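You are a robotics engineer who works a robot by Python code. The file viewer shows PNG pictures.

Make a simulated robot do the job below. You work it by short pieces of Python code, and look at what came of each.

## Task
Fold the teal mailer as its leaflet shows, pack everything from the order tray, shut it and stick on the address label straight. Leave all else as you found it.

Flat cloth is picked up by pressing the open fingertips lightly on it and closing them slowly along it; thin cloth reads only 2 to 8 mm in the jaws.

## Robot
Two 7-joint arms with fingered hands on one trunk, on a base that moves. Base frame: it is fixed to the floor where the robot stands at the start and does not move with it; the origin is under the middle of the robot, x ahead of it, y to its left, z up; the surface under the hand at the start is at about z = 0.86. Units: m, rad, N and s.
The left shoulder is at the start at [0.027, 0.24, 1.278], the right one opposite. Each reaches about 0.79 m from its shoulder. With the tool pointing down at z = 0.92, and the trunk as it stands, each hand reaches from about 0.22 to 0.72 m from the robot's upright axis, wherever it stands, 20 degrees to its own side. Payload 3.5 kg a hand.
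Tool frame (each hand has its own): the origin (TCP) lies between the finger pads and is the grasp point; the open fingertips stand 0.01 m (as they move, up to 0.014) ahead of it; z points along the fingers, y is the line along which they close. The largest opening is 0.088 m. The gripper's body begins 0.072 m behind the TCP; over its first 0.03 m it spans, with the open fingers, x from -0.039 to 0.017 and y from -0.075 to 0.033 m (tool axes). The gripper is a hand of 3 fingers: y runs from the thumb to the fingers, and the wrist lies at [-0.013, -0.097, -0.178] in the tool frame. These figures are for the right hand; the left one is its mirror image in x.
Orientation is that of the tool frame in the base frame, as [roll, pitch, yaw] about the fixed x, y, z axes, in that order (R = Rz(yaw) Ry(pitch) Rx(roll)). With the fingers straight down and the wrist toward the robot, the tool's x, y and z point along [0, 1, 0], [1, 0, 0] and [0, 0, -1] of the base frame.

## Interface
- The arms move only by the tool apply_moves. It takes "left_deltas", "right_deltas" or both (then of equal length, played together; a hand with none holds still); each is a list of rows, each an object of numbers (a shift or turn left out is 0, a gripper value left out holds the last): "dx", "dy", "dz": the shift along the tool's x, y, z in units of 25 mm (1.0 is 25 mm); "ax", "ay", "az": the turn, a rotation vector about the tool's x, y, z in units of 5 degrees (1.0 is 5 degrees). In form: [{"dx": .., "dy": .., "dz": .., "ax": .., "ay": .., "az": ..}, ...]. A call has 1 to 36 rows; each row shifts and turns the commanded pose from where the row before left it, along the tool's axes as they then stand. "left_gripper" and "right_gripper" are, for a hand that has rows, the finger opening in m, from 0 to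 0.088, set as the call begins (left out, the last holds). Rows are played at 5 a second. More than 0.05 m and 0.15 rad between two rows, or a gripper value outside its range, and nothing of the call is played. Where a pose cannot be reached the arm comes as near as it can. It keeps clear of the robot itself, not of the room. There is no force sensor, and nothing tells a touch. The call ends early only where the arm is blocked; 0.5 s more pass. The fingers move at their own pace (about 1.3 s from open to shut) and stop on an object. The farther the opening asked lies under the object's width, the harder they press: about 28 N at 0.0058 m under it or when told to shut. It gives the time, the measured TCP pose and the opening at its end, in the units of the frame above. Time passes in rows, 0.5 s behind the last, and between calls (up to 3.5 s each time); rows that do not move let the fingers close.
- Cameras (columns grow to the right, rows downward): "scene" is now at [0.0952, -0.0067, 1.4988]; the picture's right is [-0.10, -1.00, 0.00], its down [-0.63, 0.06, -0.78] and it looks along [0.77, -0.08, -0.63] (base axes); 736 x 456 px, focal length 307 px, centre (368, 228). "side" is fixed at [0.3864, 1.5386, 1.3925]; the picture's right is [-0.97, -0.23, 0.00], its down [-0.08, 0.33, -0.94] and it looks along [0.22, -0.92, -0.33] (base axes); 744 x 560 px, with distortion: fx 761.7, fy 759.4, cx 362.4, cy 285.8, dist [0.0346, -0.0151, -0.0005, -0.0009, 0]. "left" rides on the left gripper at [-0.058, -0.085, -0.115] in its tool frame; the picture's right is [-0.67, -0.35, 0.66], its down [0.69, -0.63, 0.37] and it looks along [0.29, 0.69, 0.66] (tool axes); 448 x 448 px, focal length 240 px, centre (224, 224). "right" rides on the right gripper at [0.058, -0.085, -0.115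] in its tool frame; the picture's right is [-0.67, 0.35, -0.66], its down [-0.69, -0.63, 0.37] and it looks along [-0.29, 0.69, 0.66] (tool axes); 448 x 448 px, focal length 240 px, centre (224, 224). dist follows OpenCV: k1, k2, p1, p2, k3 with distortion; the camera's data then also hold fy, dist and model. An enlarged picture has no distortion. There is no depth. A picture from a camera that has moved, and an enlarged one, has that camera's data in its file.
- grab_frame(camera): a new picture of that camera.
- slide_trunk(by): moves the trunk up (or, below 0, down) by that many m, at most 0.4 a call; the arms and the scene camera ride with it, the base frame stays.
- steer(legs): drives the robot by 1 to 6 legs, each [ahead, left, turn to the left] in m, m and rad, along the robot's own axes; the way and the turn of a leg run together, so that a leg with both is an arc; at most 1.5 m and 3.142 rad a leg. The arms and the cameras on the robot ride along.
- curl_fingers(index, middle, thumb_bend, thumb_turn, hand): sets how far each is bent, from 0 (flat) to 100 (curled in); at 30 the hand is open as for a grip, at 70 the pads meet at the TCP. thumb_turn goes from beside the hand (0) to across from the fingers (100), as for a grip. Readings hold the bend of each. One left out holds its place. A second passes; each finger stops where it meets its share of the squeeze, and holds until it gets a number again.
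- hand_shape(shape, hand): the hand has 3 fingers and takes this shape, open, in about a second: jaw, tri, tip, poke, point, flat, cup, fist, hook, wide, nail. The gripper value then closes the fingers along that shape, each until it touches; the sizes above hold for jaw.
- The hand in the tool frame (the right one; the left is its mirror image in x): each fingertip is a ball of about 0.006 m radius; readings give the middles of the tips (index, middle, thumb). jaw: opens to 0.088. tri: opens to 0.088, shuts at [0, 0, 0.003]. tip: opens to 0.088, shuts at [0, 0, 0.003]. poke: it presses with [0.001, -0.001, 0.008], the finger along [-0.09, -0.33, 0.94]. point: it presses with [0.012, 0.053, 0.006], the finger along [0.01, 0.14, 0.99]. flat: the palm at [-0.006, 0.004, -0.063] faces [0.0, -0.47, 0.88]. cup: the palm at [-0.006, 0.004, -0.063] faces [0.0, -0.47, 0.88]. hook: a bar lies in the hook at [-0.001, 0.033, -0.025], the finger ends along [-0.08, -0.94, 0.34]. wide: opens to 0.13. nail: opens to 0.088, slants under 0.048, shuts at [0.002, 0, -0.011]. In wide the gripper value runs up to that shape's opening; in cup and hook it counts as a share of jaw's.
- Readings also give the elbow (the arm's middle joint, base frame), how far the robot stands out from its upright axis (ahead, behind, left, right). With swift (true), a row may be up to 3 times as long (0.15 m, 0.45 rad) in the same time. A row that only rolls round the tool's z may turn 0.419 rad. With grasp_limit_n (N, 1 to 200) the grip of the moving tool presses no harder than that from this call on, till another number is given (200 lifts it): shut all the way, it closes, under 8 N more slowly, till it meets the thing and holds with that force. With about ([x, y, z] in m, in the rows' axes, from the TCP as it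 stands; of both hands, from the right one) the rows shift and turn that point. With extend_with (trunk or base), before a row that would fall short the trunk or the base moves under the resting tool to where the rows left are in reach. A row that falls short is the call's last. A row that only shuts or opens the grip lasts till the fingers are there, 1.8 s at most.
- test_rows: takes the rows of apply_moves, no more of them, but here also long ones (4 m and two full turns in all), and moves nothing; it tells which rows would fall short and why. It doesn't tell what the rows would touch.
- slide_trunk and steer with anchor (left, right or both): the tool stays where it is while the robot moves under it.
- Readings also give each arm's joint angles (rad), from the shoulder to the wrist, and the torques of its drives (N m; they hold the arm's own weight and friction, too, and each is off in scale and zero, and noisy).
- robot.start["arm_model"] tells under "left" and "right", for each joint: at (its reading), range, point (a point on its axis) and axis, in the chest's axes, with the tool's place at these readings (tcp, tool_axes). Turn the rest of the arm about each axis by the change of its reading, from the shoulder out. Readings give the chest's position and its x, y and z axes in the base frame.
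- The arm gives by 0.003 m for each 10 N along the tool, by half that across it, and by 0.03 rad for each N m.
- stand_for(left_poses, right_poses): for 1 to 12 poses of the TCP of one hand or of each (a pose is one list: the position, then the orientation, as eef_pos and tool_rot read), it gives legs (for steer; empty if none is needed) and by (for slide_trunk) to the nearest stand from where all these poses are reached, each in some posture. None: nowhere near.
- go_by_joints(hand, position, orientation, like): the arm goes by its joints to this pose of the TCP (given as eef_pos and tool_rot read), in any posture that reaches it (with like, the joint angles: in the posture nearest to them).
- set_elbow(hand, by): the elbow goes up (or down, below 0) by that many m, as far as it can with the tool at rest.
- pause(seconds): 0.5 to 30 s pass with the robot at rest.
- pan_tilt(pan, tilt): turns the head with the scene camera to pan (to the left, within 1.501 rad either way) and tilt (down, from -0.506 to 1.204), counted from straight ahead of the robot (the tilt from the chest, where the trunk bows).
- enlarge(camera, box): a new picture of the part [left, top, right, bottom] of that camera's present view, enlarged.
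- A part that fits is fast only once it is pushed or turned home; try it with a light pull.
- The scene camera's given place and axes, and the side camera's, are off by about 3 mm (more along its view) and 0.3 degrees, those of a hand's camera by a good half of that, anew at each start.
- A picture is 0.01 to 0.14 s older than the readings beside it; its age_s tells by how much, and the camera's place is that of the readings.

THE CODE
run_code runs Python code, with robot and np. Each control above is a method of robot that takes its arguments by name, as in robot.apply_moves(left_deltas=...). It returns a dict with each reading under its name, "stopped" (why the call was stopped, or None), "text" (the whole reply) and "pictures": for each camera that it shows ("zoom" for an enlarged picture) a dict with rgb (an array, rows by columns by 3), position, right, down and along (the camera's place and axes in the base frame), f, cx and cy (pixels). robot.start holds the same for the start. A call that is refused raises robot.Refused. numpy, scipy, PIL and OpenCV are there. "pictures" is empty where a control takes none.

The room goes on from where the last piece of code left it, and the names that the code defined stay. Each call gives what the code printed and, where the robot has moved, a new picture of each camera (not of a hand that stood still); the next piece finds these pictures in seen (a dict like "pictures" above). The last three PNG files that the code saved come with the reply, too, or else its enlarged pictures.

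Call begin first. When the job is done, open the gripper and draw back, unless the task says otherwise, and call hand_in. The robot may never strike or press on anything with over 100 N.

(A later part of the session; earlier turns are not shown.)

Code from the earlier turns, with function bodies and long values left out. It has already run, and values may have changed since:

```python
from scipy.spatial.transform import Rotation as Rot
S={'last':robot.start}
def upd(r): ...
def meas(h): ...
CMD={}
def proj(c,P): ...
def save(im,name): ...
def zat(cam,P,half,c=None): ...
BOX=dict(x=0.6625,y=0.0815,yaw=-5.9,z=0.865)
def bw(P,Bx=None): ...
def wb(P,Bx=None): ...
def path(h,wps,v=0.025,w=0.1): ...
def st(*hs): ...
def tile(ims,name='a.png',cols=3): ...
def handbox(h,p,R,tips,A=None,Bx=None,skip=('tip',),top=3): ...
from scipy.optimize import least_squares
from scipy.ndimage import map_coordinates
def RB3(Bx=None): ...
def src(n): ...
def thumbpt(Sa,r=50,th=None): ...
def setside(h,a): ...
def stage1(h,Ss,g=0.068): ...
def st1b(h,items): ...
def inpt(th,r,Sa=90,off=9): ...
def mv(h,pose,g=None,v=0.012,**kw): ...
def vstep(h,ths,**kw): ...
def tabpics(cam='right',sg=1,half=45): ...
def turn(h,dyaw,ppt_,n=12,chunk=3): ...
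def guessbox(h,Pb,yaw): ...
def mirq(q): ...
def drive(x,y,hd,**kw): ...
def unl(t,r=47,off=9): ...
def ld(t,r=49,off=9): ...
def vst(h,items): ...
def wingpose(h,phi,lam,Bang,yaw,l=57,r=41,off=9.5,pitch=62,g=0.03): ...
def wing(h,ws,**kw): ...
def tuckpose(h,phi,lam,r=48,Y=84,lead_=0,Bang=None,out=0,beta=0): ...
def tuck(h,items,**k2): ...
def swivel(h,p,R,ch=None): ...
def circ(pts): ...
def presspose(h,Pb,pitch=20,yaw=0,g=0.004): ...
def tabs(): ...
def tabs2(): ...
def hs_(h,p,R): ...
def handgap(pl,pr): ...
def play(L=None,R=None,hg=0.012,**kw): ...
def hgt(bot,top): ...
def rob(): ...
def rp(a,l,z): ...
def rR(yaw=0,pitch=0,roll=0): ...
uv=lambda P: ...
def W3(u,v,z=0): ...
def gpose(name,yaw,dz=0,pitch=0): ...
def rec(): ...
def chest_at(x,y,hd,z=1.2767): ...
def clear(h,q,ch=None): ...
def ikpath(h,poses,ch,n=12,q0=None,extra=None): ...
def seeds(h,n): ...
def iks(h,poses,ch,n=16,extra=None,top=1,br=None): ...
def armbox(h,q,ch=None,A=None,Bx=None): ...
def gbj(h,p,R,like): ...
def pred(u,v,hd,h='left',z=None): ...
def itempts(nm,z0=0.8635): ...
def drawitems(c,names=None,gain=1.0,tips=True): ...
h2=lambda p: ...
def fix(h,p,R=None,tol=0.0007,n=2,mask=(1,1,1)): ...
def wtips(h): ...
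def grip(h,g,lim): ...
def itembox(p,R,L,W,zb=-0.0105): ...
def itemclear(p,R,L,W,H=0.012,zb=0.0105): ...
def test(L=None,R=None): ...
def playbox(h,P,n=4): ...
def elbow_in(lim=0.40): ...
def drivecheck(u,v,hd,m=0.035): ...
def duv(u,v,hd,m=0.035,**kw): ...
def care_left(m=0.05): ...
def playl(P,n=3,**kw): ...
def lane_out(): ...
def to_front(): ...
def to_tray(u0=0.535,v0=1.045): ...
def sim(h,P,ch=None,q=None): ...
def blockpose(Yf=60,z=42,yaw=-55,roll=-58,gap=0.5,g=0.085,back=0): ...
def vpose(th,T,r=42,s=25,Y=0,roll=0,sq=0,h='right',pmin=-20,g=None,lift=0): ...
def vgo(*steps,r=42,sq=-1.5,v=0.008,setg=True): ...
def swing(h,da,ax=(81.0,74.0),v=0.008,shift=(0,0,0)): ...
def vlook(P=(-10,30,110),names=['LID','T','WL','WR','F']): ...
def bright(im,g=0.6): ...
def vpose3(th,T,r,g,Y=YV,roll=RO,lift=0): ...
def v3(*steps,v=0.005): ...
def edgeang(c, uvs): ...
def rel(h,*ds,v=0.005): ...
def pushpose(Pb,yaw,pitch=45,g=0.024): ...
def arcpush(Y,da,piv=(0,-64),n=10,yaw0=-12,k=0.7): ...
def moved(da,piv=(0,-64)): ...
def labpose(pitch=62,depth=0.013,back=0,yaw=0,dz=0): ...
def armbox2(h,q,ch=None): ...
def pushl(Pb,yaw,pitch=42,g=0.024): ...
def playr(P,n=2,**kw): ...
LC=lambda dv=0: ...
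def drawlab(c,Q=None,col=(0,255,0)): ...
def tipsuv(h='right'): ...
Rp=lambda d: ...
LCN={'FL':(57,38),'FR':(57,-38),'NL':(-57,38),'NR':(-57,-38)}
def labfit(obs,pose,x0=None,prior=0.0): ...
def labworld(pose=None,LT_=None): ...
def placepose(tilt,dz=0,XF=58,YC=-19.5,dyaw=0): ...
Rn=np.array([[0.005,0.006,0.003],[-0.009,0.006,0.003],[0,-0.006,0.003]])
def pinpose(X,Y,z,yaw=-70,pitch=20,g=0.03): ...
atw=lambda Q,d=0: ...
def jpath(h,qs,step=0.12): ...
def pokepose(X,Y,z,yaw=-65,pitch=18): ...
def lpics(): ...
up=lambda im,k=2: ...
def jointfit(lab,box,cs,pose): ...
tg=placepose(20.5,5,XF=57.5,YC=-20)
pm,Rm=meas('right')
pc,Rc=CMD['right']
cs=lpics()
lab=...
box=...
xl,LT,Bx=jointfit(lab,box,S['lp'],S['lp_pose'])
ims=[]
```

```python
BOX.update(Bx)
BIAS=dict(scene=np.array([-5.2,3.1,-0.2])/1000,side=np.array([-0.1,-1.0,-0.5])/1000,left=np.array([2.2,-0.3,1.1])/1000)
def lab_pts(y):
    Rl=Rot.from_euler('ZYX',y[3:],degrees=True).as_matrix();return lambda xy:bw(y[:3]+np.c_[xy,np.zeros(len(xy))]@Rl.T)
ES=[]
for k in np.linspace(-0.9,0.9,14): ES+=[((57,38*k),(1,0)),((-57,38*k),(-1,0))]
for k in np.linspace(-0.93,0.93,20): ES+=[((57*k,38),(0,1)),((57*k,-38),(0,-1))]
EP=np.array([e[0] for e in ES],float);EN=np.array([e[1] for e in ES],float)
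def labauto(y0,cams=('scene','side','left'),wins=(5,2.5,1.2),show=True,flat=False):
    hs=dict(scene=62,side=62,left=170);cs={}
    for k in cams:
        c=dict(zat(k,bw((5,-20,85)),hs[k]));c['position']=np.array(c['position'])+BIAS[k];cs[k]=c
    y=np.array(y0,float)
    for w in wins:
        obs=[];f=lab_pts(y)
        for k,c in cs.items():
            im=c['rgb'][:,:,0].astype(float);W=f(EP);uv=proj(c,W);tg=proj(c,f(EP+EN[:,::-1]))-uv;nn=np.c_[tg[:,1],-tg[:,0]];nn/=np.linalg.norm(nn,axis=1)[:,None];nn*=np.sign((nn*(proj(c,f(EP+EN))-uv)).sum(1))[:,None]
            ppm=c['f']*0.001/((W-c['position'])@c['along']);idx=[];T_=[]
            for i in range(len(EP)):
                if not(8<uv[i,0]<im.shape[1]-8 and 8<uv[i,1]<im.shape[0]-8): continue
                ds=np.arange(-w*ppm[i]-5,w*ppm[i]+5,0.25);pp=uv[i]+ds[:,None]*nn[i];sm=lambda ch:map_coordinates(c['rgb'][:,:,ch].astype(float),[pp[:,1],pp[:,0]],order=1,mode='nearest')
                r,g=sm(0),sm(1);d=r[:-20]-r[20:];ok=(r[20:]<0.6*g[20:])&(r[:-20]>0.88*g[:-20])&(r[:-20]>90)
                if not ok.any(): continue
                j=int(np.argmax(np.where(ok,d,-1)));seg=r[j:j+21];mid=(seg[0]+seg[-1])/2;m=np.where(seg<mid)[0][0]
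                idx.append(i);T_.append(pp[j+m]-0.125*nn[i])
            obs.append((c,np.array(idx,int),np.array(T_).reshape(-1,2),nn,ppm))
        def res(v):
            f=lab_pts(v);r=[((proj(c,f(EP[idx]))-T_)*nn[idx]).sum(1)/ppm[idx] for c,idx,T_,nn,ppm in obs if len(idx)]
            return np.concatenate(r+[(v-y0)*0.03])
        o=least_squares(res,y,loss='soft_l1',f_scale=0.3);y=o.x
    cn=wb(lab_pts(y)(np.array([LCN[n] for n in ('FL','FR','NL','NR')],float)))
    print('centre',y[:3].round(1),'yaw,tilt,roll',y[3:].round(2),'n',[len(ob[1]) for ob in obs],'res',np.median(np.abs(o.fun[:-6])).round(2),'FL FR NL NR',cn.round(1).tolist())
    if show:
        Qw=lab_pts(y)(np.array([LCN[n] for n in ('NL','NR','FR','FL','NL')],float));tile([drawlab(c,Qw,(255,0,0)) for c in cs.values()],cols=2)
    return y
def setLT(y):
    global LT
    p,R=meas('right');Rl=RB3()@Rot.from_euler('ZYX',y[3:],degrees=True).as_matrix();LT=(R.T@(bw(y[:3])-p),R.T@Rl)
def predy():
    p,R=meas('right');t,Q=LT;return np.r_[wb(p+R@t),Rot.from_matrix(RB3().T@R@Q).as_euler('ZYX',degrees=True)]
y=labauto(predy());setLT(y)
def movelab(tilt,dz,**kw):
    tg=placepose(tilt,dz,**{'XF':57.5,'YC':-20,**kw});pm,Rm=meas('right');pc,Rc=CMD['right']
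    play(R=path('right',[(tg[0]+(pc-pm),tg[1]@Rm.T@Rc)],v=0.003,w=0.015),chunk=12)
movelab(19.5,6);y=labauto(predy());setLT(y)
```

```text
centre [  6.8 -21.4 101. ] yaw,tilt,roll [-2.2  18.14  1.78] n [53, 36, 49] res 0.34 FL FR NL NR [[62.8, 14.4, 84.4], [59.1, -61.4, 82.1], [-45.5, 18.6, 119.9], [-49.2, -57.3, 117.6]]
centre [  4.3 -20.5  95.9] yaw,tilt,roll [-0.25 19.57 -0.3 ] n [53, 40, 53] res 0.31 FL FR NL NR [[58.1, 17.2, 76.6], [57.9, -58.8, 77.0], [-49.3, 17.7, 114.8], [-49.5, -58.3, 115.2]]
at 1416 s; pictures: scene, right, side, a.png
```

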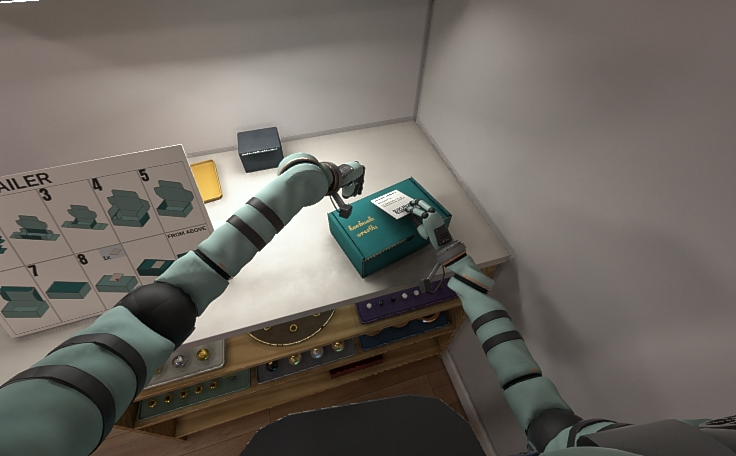

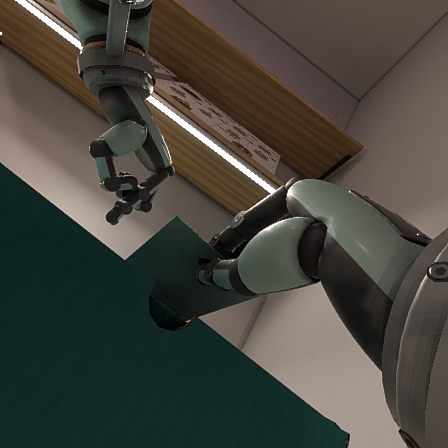

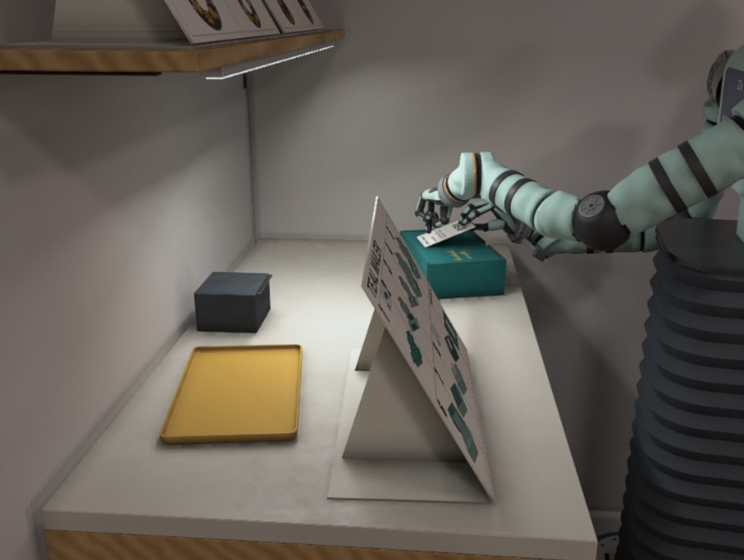

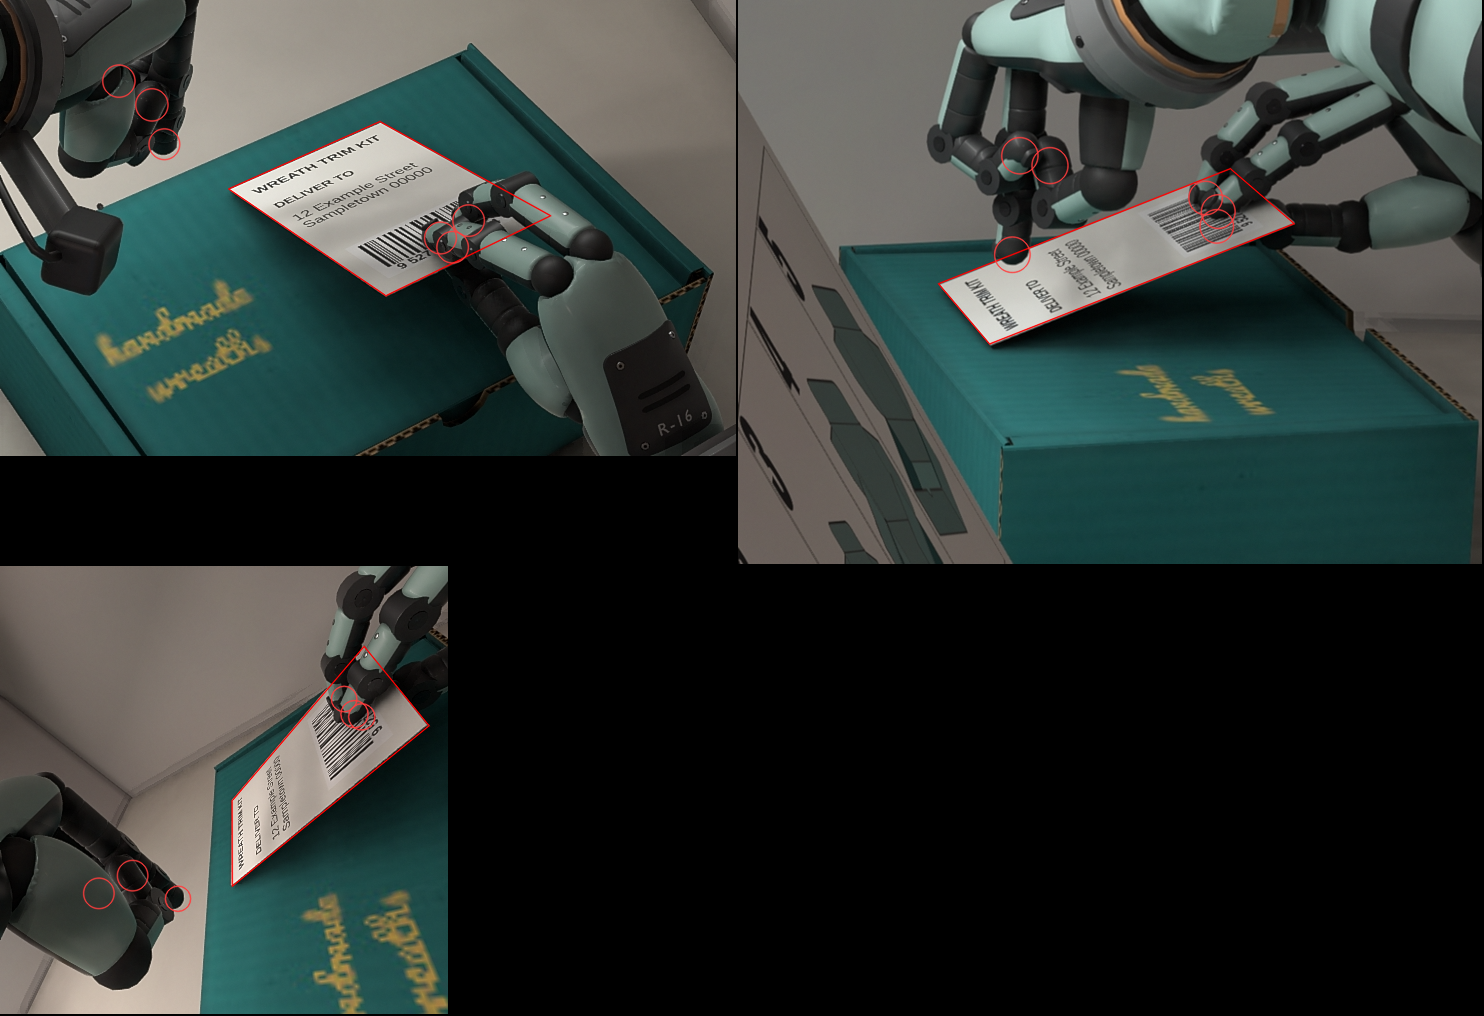

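```python
rel('right',(-0.5,0.5,-4),v=0.002);y=labauto(predy(),show=False);setLT(y)
tg=pokepose(52,-20,92);play(L=path('left',[pokepose(56,-10,105),tg],v=0.01));fix('left',*tg)
print(handgap(meas('left'),meas('right')));st()
y=labauto(predy());setLT(y)
```

```text
centre [  4.  -20.4  93.4] yaw,tilt,roll [-0.15 18.85 -0.25] n [53, 41, 53] res 0.32 FL FR NL NR [[58.0, 17.5, 74.8], [57.9, -58.5, 75.1], [-49.9, 17.8, 111.7], [-49.9, -58.2, 112.0]]
0.05839129586466526
left box [ 53.9 -18.6  94. ] m-cmd [ 0.   0.6 -0.3] rot [-0.  -0.1  0.1] w 0.0 [71.0, 93.0, 100.0, 100.0] tips [[52.2, -19.5, 91.7], [55.2, -2.4, 130.3], [43.0, -9.2, 124.7]] wall 0.225 leaf 0.215
right box [-39.5 -24.6 104.9] m-cmd [-0.2 -2.3  0.3] rot [-0.1  0.1 -0.3] w 0.0001 [71.0, 70.0, 70.0, 100.0] tips [[-35.8, -19.5, 107.2], [-35.2, -33.1, 108.7], [-37.2, -25.1, 100.3]] wall 0.111 leaf 0.405
centre [  3.3 -18.9  93.6] yaw,tilt,roll [ 1.67 18.78 -1.1 ] n [41, 39, 49] res 0.21 FL FR NL NR [[55.9, 20.6, 74.6], [58.6, -55.3, 76.0], [-52.0, 17.5, 111.3], [-49.3, -58.5, 112.7]]
at 1420 s; pictures: scene, right, left, side, a.png
```

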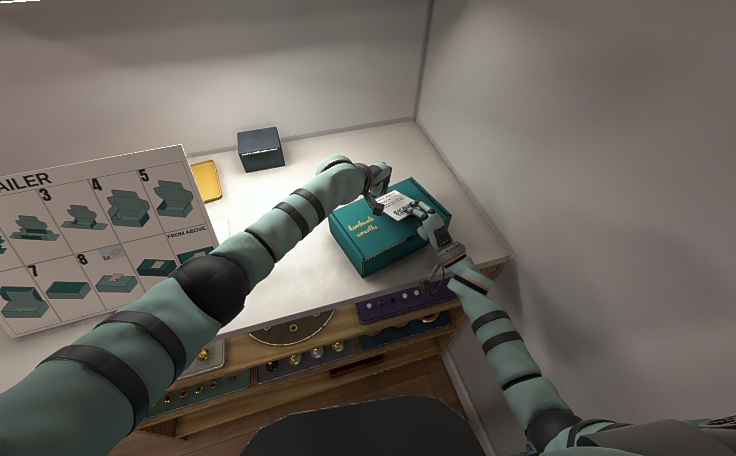

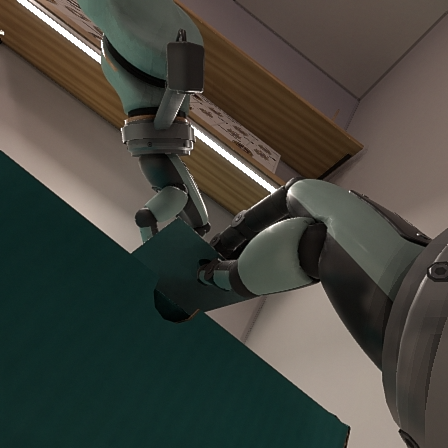

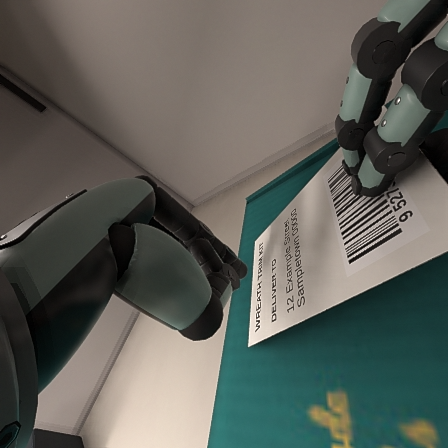

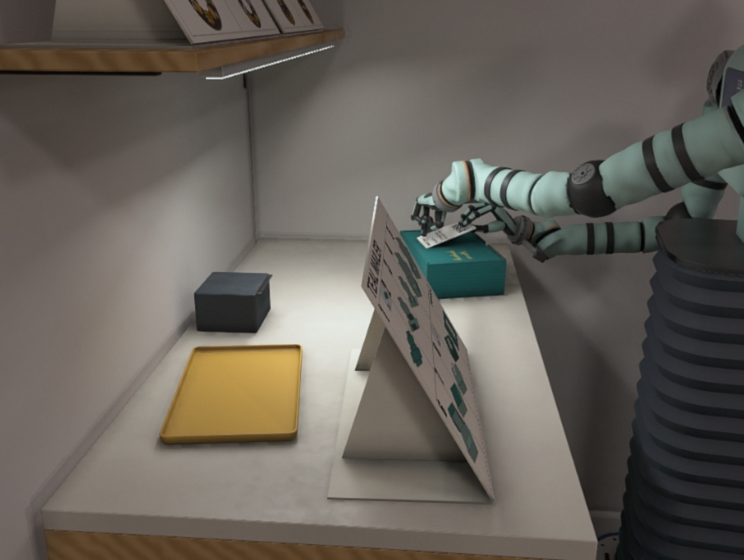

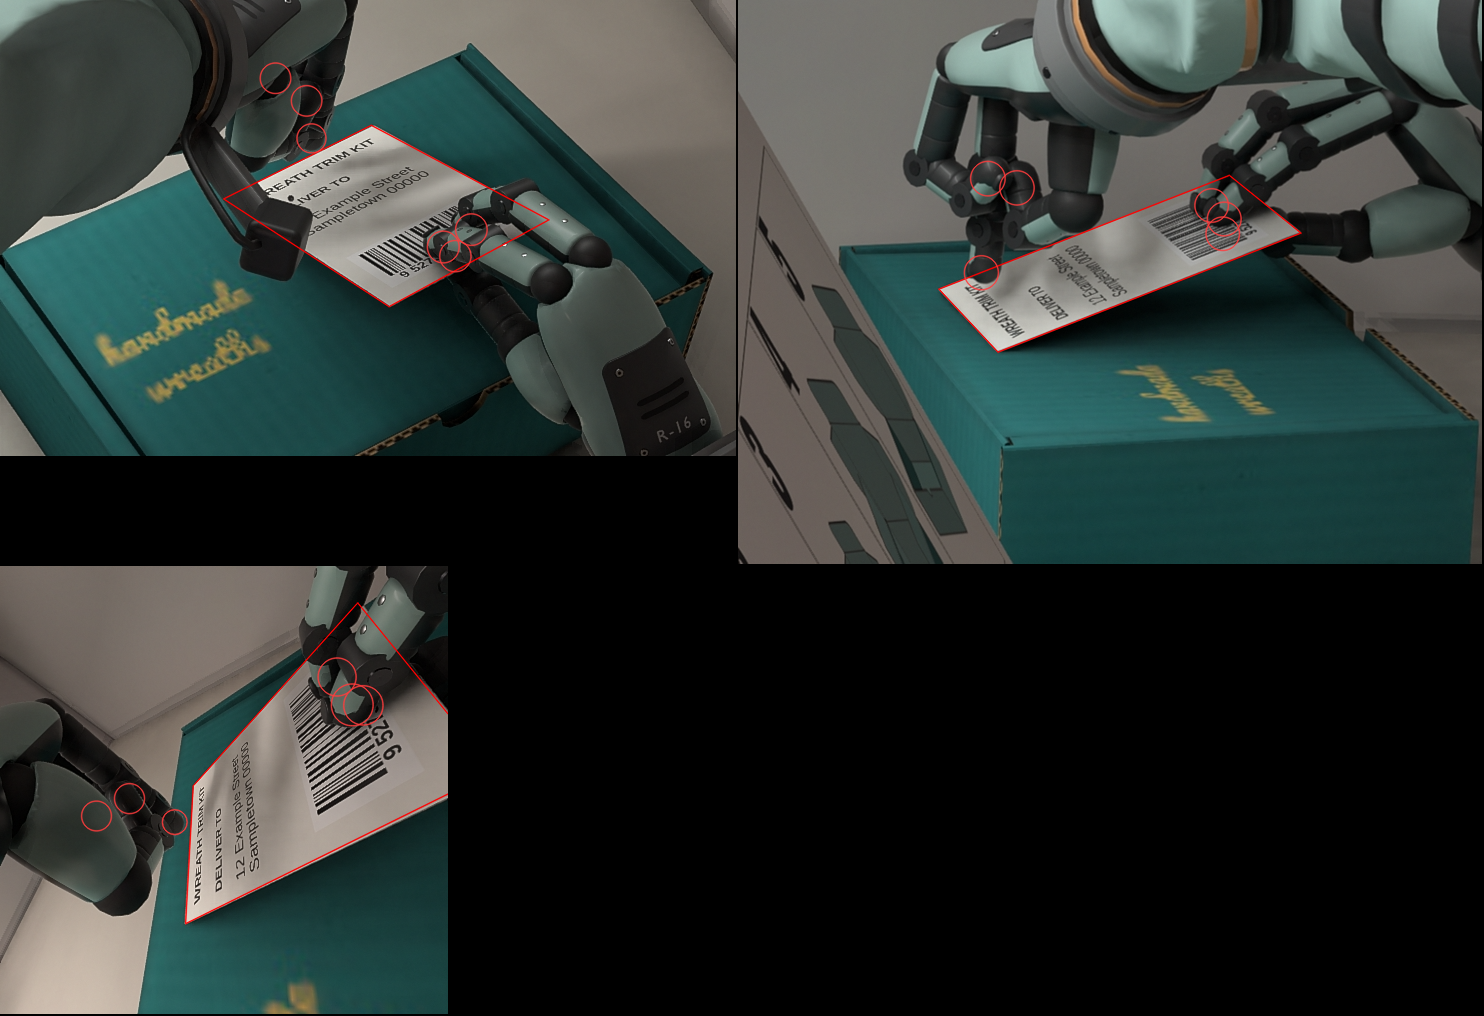

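```python
movelab(18.8,2.5);y=labauto(predy(),show=False);setLT(y)
rel('left',(0,0,-6),v=0.003);y=labauto(y,show=False);st('left')
rel('left',(0,0,-3),v=0.002);y=labauto(y,show=False);st('left')
rel('left',(0,0,-1.2),v=0.002);y=labauto(y);st('left')
```

```text
centre [  3.  -18.9  92.6] yaw,tilt,roll [ 0.04 18.09 -0.22] n [40, 40, 50] res 0.19 FL FR NL NR [[57.1, 19.1, 74.8], [57.3, -56.9, 75.0], [-51.2, 19.1, 110.1], [-51.1, -56.9, 110.4]]
centre [  3.7 -20.7  92.5] yaw,tilt,roll [ 0.24 17.3  -0.54] n [34, 36, 47] res 0.65 FL FR NL NR [[57.9, 17.5, 75.2], [58.4, -58.5, 75.9], [-51.0, 17.1, 109.1], [-50.4, -58.9, 109.8]]
left box [ 54.  -19.1  86.9] m-cmd [ 0.3  0.2 -1.4] rot [-0.  -0.1  0.1] w 0.0 [71.0, 93.0, 100.0, 100.0] tips [[52.3, -20.0, 84.6], [55.4, -2.9, 123.2], [43.1, -9.7, 117.6]] wall 0.225 leaf 0.214
centre [  3.8 -20.1  92.6] yaw,tilt,roll [ 0.3  17.6  -0.49] n [35, 35, 46] res 0.46 FL FR NL NR [[57.8, 18.2, 75.1], [58.4, -57.8, 75.7], [-50.9, 17.6, 109.6], [-50.3, -58.4, 110.2]]
left box [ 52.9 -18.5  84.6] m-cmd [-1.   0.3 -0.7] rot [-0.  -0.1  0.1] w 0.0 [71.0, 93.0, 100.0, 100.0] tips [[51.2, -19.4, 82.3], [54.2, -2.3, 120.9], [41.9, -9.1, 115.3]] wall 0.225 leaf 0.214
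centre [  3.6 -20.1  92.6] yaw,tilt,roll [ 0.26 17.89 -0.56] n [32, 36, 45] res 0.44 FL FR NL NR [[57.5, 18.1, 74.7], [58.1, -57.9, 75.4], [-51.0, 17.7, 109.7], [-50.4, -58.3, 110.4]]
left box [ 53.1 -18.9  84.7] m-cmd [-0.6 -0.   0.6] rot [-0.  -0.1  0.1] w 0.0 [71.0, 93.0, 100.0, 100.0] tips [[51.4, -19.8, 82.4], [54.5, -2.7, 121.0], [42.2, -9.6, 115.4]] wall 0.225 leaf 0.214
at 1423 s; pictures: scene, right, left, side, a.png
```

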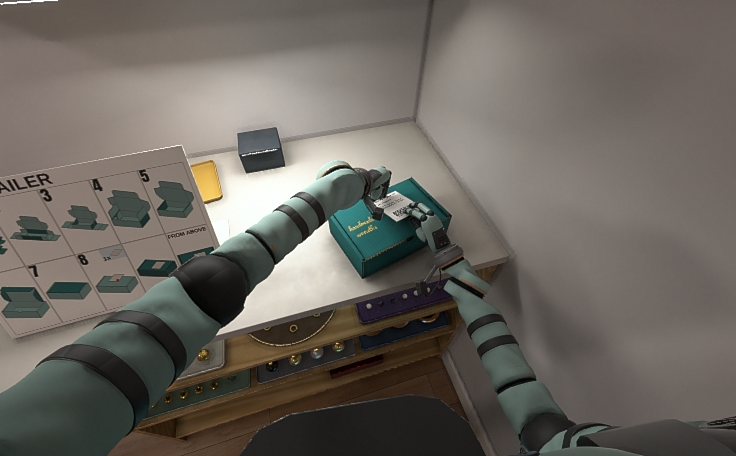

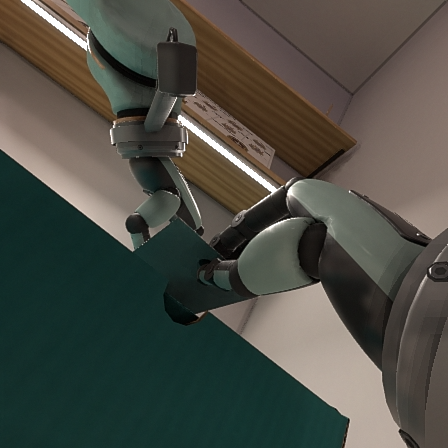

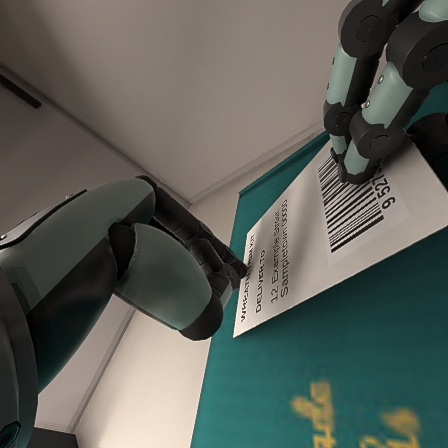

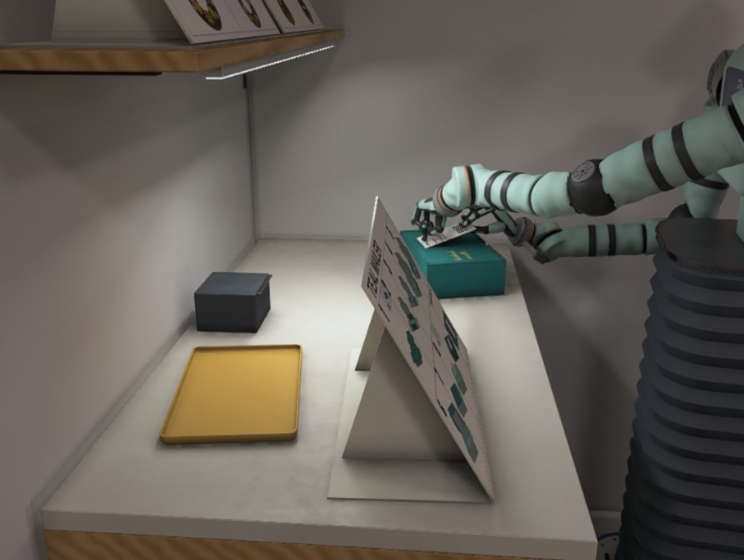

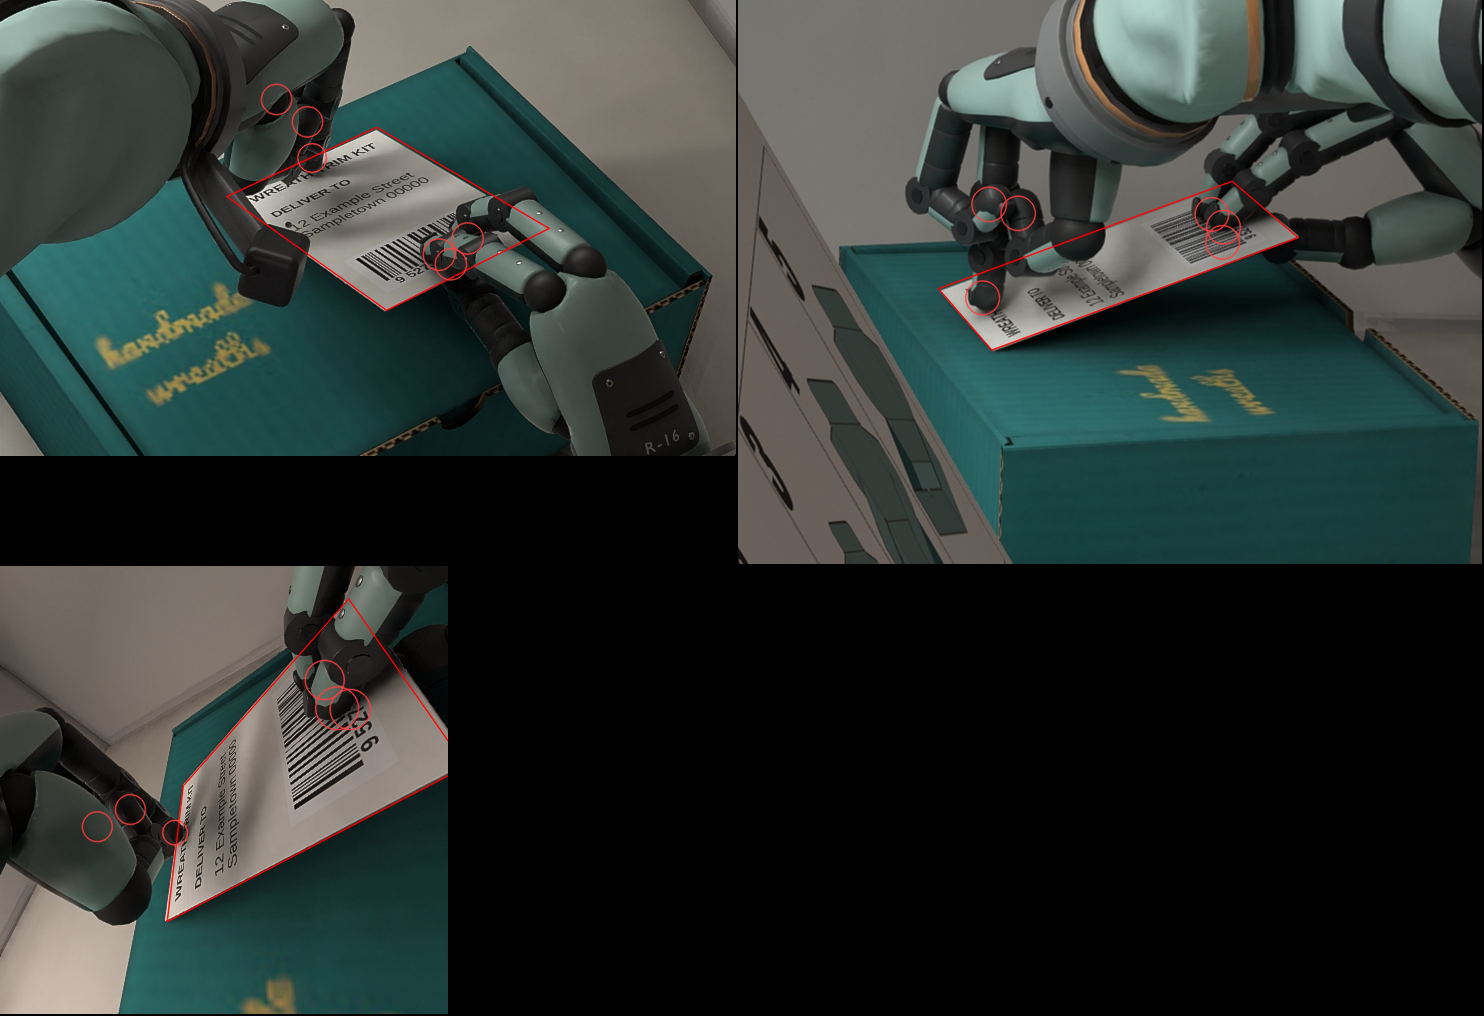

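```python
rel('left',(0,0,-1.5),v=0.002);y=labauto(y,show=False);st('left');print(S['last']['left_joint torques'])
play(R=[CMD['right']]*2,gr=0.008);y=labauto(y,wins=(8,4,2,1.2));st()
```

```text
centre [  3.7 -20.1  92.5] yaw,tilt,roll [ 0.25 17.74 -0.55] n [33, 36, 46] res 0.55 FL FR NL NR [[57.7, 18.2, 74.8], [58.3, -57.8, 75.5], [-50.8, 17.7, 109.6], [-50.3, -58.3, 110.3]]
left box [ 52.9 -18.7  83.1] m-cmd [-0.9  0.1  0.5] rot [-0.  -0.1  0.1] w 0.0 [71.0, 93.0, 100.0, 100.0] tips [[51.2, -19.6, 80.8], [54.2, -2.5, 119.4], [42.0, -9.3, 113.8]] wall 0.226 leaf 0.214
[13.46, 0.17, 2.93, 3.91, 0.07, 0.37, 0.15]
centre [  2.7 -20.2  89.6] yaw,tilt,roll [-0.06 14.74 -0.55] n [31, 36, 42] res 0.48 FL FR NL NR [[57.7, 17.7, 74.8], [57.8, -58.3, 75.5], [-52.5, 17.8, 103.8], [-52.4, -58.2, 104.5]]
left box [ 52.7 -18.8  83.1] m-cmd [-1.  -0.1  0.5] rot [-0.  -0.1  0.1] w 0.0 [71.0, 93.0, 100.0, 100.0] tips [[52.0, -21.5, 80.6], [54.0, -2.7, 119.4], [42.5, -8.8, 114.6]] wall 0.226 leaf 0.214
right box [-39.1 -23.2 102.1] m-cmd [-0.4 -1.1 -1.2] rot [ 0.2 -0.   0. ] w 0.0057 [67.0, 66.0, 69.0, 100.0] tips [[-33.7, -18.6, 109.9], [-32.5, -32.6, 110.2], [-39.4, -23.3, 90.8]] wall 0.119 leaf 0.399
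at 1425 s; pictures: scene, right, side, a.png
```

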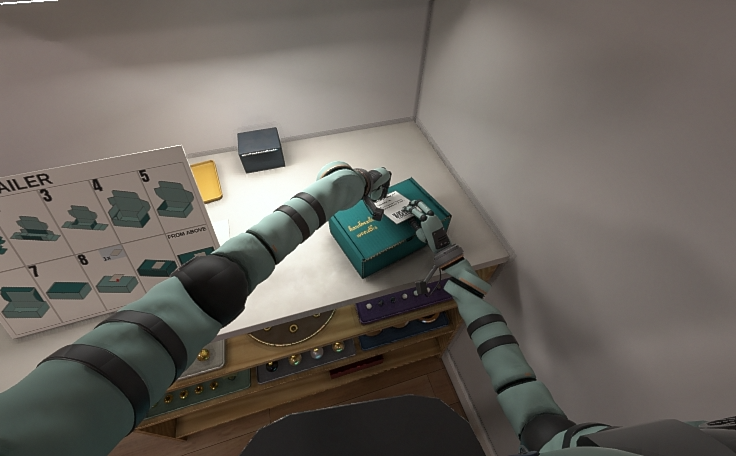

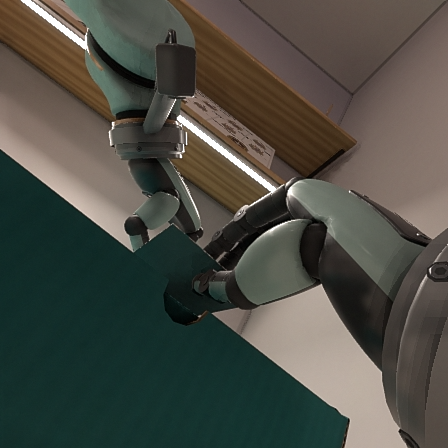

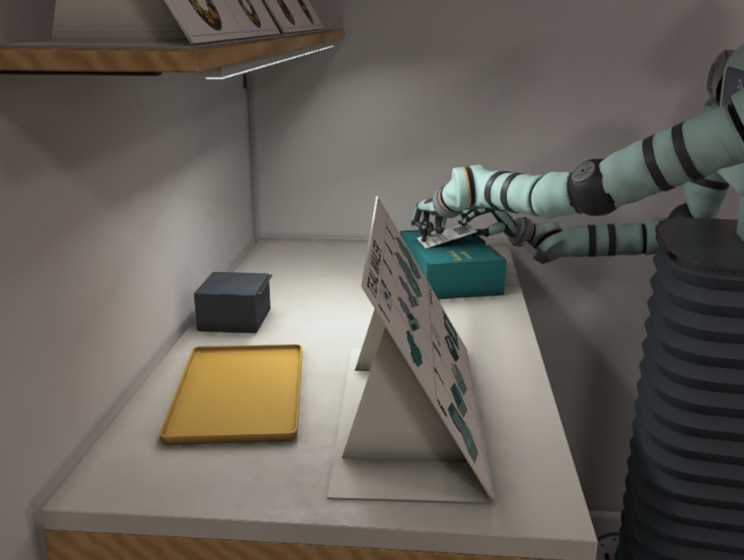

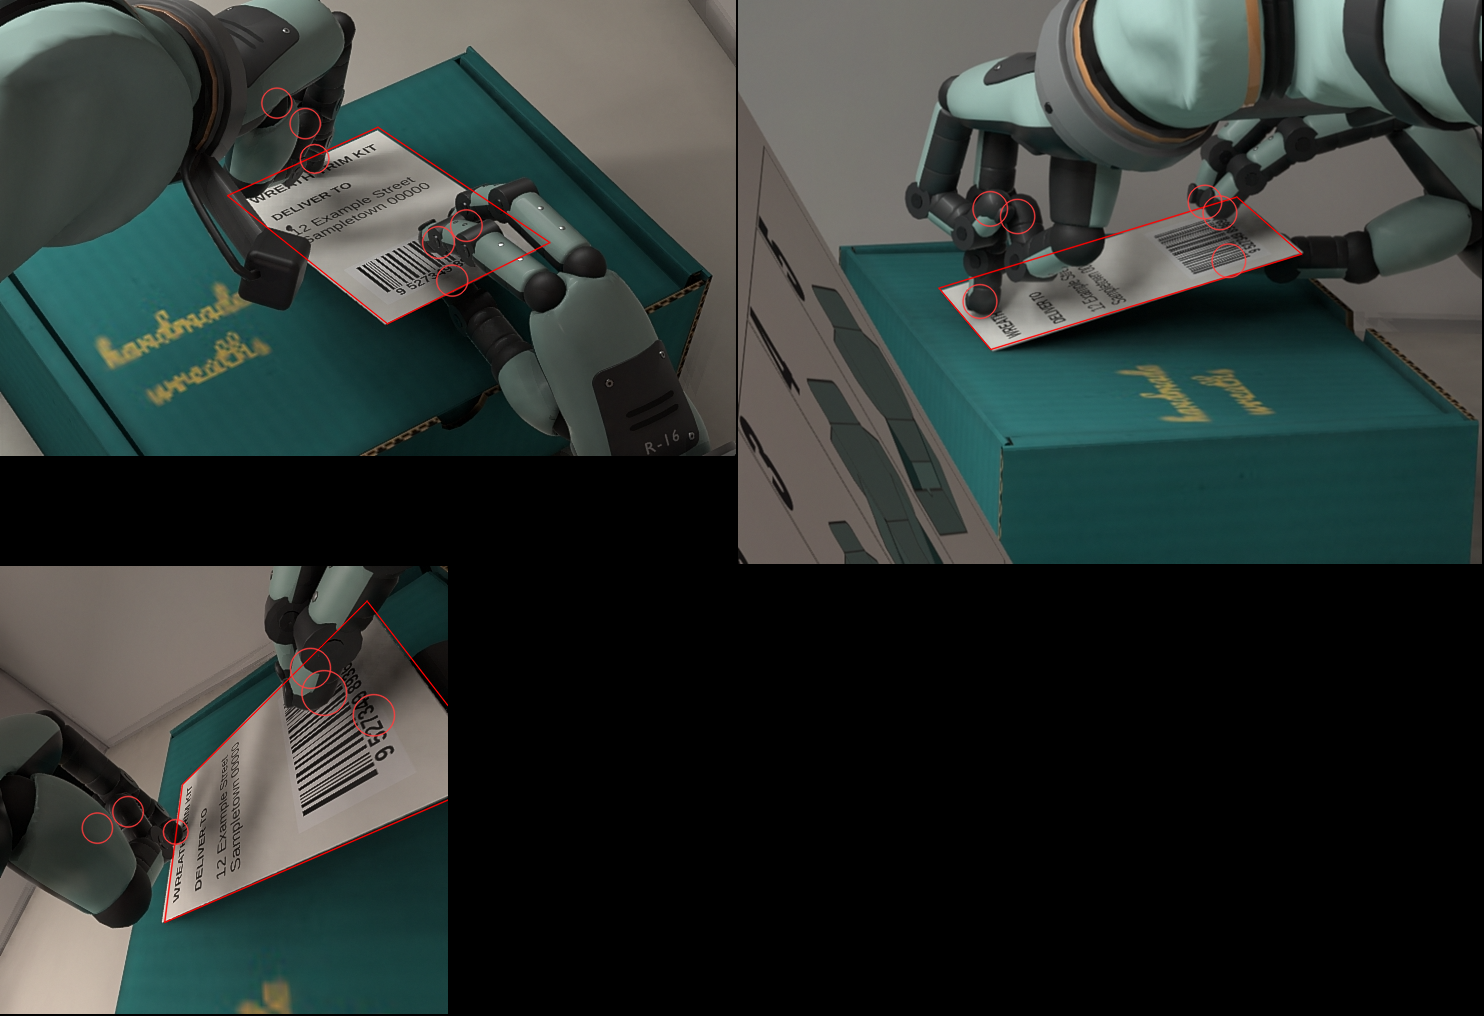

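```python
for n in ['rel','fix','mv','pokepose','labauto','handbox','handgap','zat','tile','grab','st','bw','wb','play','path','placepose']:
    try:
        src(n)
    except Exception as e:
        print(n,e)
st()
print(BOX)
print(y)
```

```text
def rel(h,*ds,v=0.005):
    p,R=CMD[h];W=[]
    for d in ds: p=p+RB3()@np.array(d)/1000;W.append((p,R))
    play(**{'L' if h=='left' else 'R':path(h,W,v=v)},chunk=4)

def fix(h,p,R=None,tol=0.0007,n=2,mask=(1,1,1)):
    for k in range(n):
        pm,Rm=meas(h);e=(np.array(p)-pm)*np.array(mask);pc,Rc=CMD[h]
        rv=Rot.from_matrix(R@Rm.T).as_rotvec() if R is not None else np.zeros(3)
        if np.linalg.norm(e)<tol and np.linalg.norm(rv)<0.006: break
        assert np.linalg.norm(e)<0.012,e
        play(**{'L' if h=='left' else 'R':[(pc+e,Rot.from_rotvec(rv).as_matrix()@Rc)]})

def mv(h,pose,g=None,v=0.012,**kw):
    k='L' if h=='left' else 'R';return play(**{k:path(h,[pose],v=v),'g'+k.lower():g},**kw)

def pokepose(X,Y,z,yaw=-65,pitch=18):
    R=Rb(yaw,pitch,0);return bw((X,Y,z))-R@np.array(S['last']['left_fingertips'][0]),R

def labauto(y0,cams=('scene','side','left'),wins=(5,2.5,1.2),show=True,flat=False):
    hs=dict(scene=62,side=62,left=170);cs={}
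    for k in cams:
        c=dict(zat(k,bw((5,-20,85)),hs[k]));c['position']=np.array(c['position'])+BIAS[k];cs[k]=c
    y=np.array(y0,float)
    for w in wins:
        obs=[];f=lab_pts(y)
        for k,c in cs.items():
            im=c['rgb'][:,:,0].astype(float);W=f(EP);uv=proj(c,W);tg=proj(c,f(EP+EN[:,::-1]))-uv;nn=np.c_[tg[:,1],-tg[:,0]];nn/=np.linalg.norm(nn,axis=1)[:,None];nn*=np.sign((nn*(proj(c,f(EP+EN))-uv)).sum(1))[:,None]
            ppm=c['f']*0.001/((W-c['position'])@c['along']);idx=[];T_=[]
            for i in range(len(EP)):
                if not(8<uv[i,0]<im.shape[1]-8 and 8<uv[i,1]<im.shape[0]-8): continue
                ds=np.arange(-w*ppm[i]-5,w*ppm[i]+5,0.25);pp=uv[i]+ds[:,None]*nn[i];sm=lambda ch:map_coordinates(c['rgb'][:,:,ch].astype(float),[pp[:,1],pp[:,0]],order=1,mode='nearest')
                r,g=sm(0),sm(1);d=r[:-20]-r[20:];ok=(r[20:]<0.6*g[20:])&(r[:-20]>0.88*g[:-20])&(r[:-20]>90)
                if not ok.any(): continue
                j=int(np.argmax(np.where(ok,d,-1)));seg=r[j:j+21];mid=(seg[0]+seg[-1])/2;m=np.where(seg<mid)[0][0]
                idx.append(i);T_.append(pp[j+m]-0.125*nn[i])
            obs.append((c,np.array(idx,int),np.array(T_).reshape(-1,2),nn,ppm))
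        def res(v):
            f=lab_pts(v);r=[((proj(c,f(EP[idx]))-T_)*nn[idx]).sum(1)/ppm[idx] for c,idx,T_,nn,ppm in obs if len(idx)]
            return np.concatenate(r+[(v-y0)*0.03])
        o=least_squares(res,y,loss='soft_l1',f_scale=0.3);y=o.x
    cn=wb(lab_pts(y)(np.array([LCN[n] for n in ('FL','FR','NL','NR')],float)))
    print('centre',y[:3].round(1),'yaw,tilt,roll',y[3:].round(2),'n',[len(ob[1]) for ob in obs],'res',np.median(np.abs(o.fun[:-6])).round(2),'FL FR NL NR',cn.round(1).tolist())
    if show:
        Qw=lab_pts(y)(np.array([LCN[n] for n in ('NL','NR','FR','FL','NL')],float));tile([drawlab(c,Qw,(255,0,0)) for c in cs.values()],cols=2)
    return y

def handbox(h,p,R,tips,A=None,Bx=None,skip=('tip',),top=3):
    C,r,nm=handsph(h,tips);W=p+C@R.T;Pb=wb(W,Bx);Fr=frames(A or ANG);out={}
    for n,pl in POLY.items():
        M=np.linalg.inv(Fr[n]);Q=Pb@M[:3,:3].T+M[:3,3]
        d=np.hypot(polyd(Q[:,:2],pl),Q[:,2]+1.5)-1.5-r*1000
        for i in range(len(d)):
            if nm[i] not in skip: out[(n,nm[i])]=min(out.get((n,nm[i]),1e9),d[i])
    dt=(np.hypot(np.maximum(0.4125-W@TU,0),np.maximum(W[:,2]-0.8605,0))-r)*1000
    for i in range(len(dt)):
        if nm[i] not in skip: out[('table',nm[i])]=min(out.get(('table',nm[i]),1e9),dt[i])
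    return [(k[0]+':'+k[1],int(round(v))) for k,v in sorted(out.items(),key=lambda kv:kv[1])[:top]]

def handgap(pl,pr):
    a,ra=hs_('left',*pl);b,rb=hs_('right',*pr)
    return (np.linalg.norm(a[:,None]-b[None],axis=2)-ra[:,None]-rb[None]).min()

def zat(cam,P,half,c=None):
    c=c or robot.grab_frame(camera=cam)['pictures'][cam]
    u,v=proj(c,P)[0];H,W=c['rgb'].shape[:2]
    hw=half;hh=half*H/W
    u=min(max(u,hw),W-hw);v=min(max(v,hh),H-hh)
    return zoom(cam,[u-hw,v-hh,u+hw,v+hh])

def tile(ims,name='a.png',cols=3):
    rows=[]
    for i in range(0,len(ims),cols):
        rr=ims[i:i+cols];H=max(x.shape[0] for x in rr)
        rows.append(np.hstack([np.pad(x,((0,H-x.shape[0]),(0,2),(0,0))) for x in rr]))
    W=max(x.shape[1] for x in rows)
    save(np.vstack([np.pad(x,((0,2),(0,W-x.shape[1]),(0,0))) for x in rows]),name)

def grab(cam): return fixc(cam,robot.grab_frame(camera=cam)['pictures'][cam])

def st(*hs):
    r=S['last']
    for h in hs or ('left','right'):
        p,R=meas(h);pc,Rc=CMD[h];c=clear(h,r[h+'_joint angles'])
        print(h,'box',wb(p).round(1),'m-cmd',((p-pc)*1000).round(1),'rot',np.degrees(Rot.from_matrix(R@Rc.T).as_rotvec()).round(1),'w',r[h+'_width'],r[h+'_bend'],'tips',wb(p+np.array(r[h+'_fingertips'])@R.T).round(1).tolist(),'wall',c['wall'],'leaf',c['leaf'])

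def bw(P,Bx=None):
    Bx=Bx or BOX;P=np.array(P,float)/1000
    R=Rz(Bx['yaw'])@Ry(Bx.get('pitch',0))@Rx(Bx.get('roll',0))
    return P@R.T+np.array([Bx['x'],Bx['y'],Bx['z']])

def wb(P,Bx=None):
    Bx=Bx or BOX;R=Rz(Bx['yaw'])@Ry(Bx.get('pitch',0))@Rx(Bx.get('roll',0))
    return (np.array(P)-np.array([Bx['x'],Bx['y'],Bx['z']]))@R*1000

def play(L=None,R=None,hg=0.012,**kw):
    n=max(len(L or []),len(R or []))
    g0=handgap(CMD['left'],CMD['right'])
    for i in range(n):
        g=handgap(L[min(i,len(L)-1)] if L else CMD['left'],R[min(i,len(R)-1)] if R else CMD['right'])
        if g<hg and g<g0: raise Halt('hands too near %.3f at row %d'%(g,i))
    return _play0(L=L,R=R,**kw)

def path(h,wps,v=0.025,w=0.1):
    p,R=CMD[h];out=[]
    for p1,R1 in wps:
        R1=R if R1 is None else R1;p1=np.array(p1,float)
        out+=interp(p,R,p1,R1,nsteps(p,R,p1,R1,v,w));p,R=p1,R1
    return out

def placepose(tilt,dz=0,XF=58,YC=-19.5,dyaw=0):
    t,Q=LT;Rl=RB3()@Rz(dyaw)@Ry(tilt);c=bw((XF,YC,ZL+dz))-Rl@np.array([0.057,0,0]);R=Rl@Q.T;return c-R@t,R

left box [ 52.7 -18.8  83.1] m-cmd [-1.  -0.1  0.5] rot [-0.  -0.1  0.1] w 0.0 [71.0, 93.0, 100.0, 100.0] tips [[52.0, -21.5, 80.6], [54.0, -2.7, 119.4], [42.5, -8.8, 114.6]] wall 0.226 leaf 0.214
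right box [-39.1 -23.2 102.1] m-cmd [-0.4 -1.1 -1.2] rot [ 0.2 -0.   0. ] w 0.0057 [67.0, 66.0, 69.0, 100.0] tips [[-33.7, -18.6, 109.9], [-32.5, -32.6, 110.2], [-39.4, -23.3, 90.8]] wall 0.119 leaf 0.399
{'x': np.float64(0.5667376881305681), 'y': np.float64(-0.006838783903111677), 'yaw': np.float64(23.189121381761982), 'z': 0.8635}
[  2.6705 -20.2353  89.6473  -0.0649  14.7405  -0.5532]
at 1425 s; pictures: none, as the robot has not moved
```

```python
y=labauto(y)
c=zat('side',bw((-30,-20,85)),70);save(c['rgb'],'b.png')
c=zat('right',bw((-10,-20,85)),220);save(c['rgb'],'c.png')
p,R=meas('right');tips=S['last']['right_fingertips']
print(handbox('right',p,R,tips,top=8))
print(tips, (RB3().T@R).round(3))
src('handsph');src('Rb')
```

```text
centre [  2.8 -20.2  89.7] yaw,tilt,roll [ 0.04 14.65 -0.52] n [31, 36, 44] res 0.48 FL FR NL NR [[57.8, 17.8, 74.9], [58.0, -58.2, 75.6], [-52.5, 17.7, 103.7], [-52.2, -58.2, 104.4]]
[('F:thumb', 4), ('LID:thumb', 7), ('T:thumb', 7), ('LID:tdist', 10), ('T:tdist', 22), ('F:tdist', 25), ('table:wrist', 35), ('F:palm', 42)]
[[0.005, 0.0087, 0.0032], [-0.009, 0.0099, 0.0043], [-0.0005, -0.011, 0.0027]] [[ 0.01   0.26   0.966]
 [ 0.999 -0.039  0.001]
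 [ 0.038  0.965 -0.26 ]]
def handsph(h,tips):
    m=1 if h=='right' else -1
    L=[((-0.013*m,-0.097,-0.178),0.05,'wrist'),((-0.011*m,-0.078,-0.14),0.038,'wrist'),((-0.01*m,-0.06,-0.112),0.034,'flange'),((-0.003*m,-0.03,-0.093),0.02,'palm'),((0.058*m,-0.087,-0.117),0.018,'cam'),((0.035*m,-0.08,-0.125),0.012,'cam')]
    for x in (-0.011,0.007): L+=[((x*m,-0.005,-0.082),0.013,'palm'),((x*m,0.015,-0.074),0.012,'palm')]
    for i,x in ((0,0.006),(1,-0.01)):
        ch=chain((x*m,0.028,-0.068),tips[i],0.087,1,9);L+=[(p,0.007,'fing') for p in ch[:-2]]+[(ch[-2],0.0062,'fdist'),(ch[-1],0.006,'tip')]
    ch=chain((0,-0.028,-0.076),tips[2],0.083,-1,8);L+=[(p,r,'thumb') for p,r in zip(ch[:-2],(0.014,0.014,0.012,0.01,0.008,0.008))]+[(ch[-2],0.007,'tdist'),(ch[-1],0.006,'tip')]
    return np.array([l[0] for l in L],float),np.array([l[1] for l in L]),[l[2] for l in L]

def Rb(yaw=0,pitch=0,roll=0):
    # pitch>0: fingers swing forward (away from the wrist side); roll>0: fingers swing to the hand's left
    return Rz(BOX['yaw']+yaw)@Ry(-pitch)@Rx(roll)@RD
at 1425 s; pictures: a.png, b.png, c.png
```

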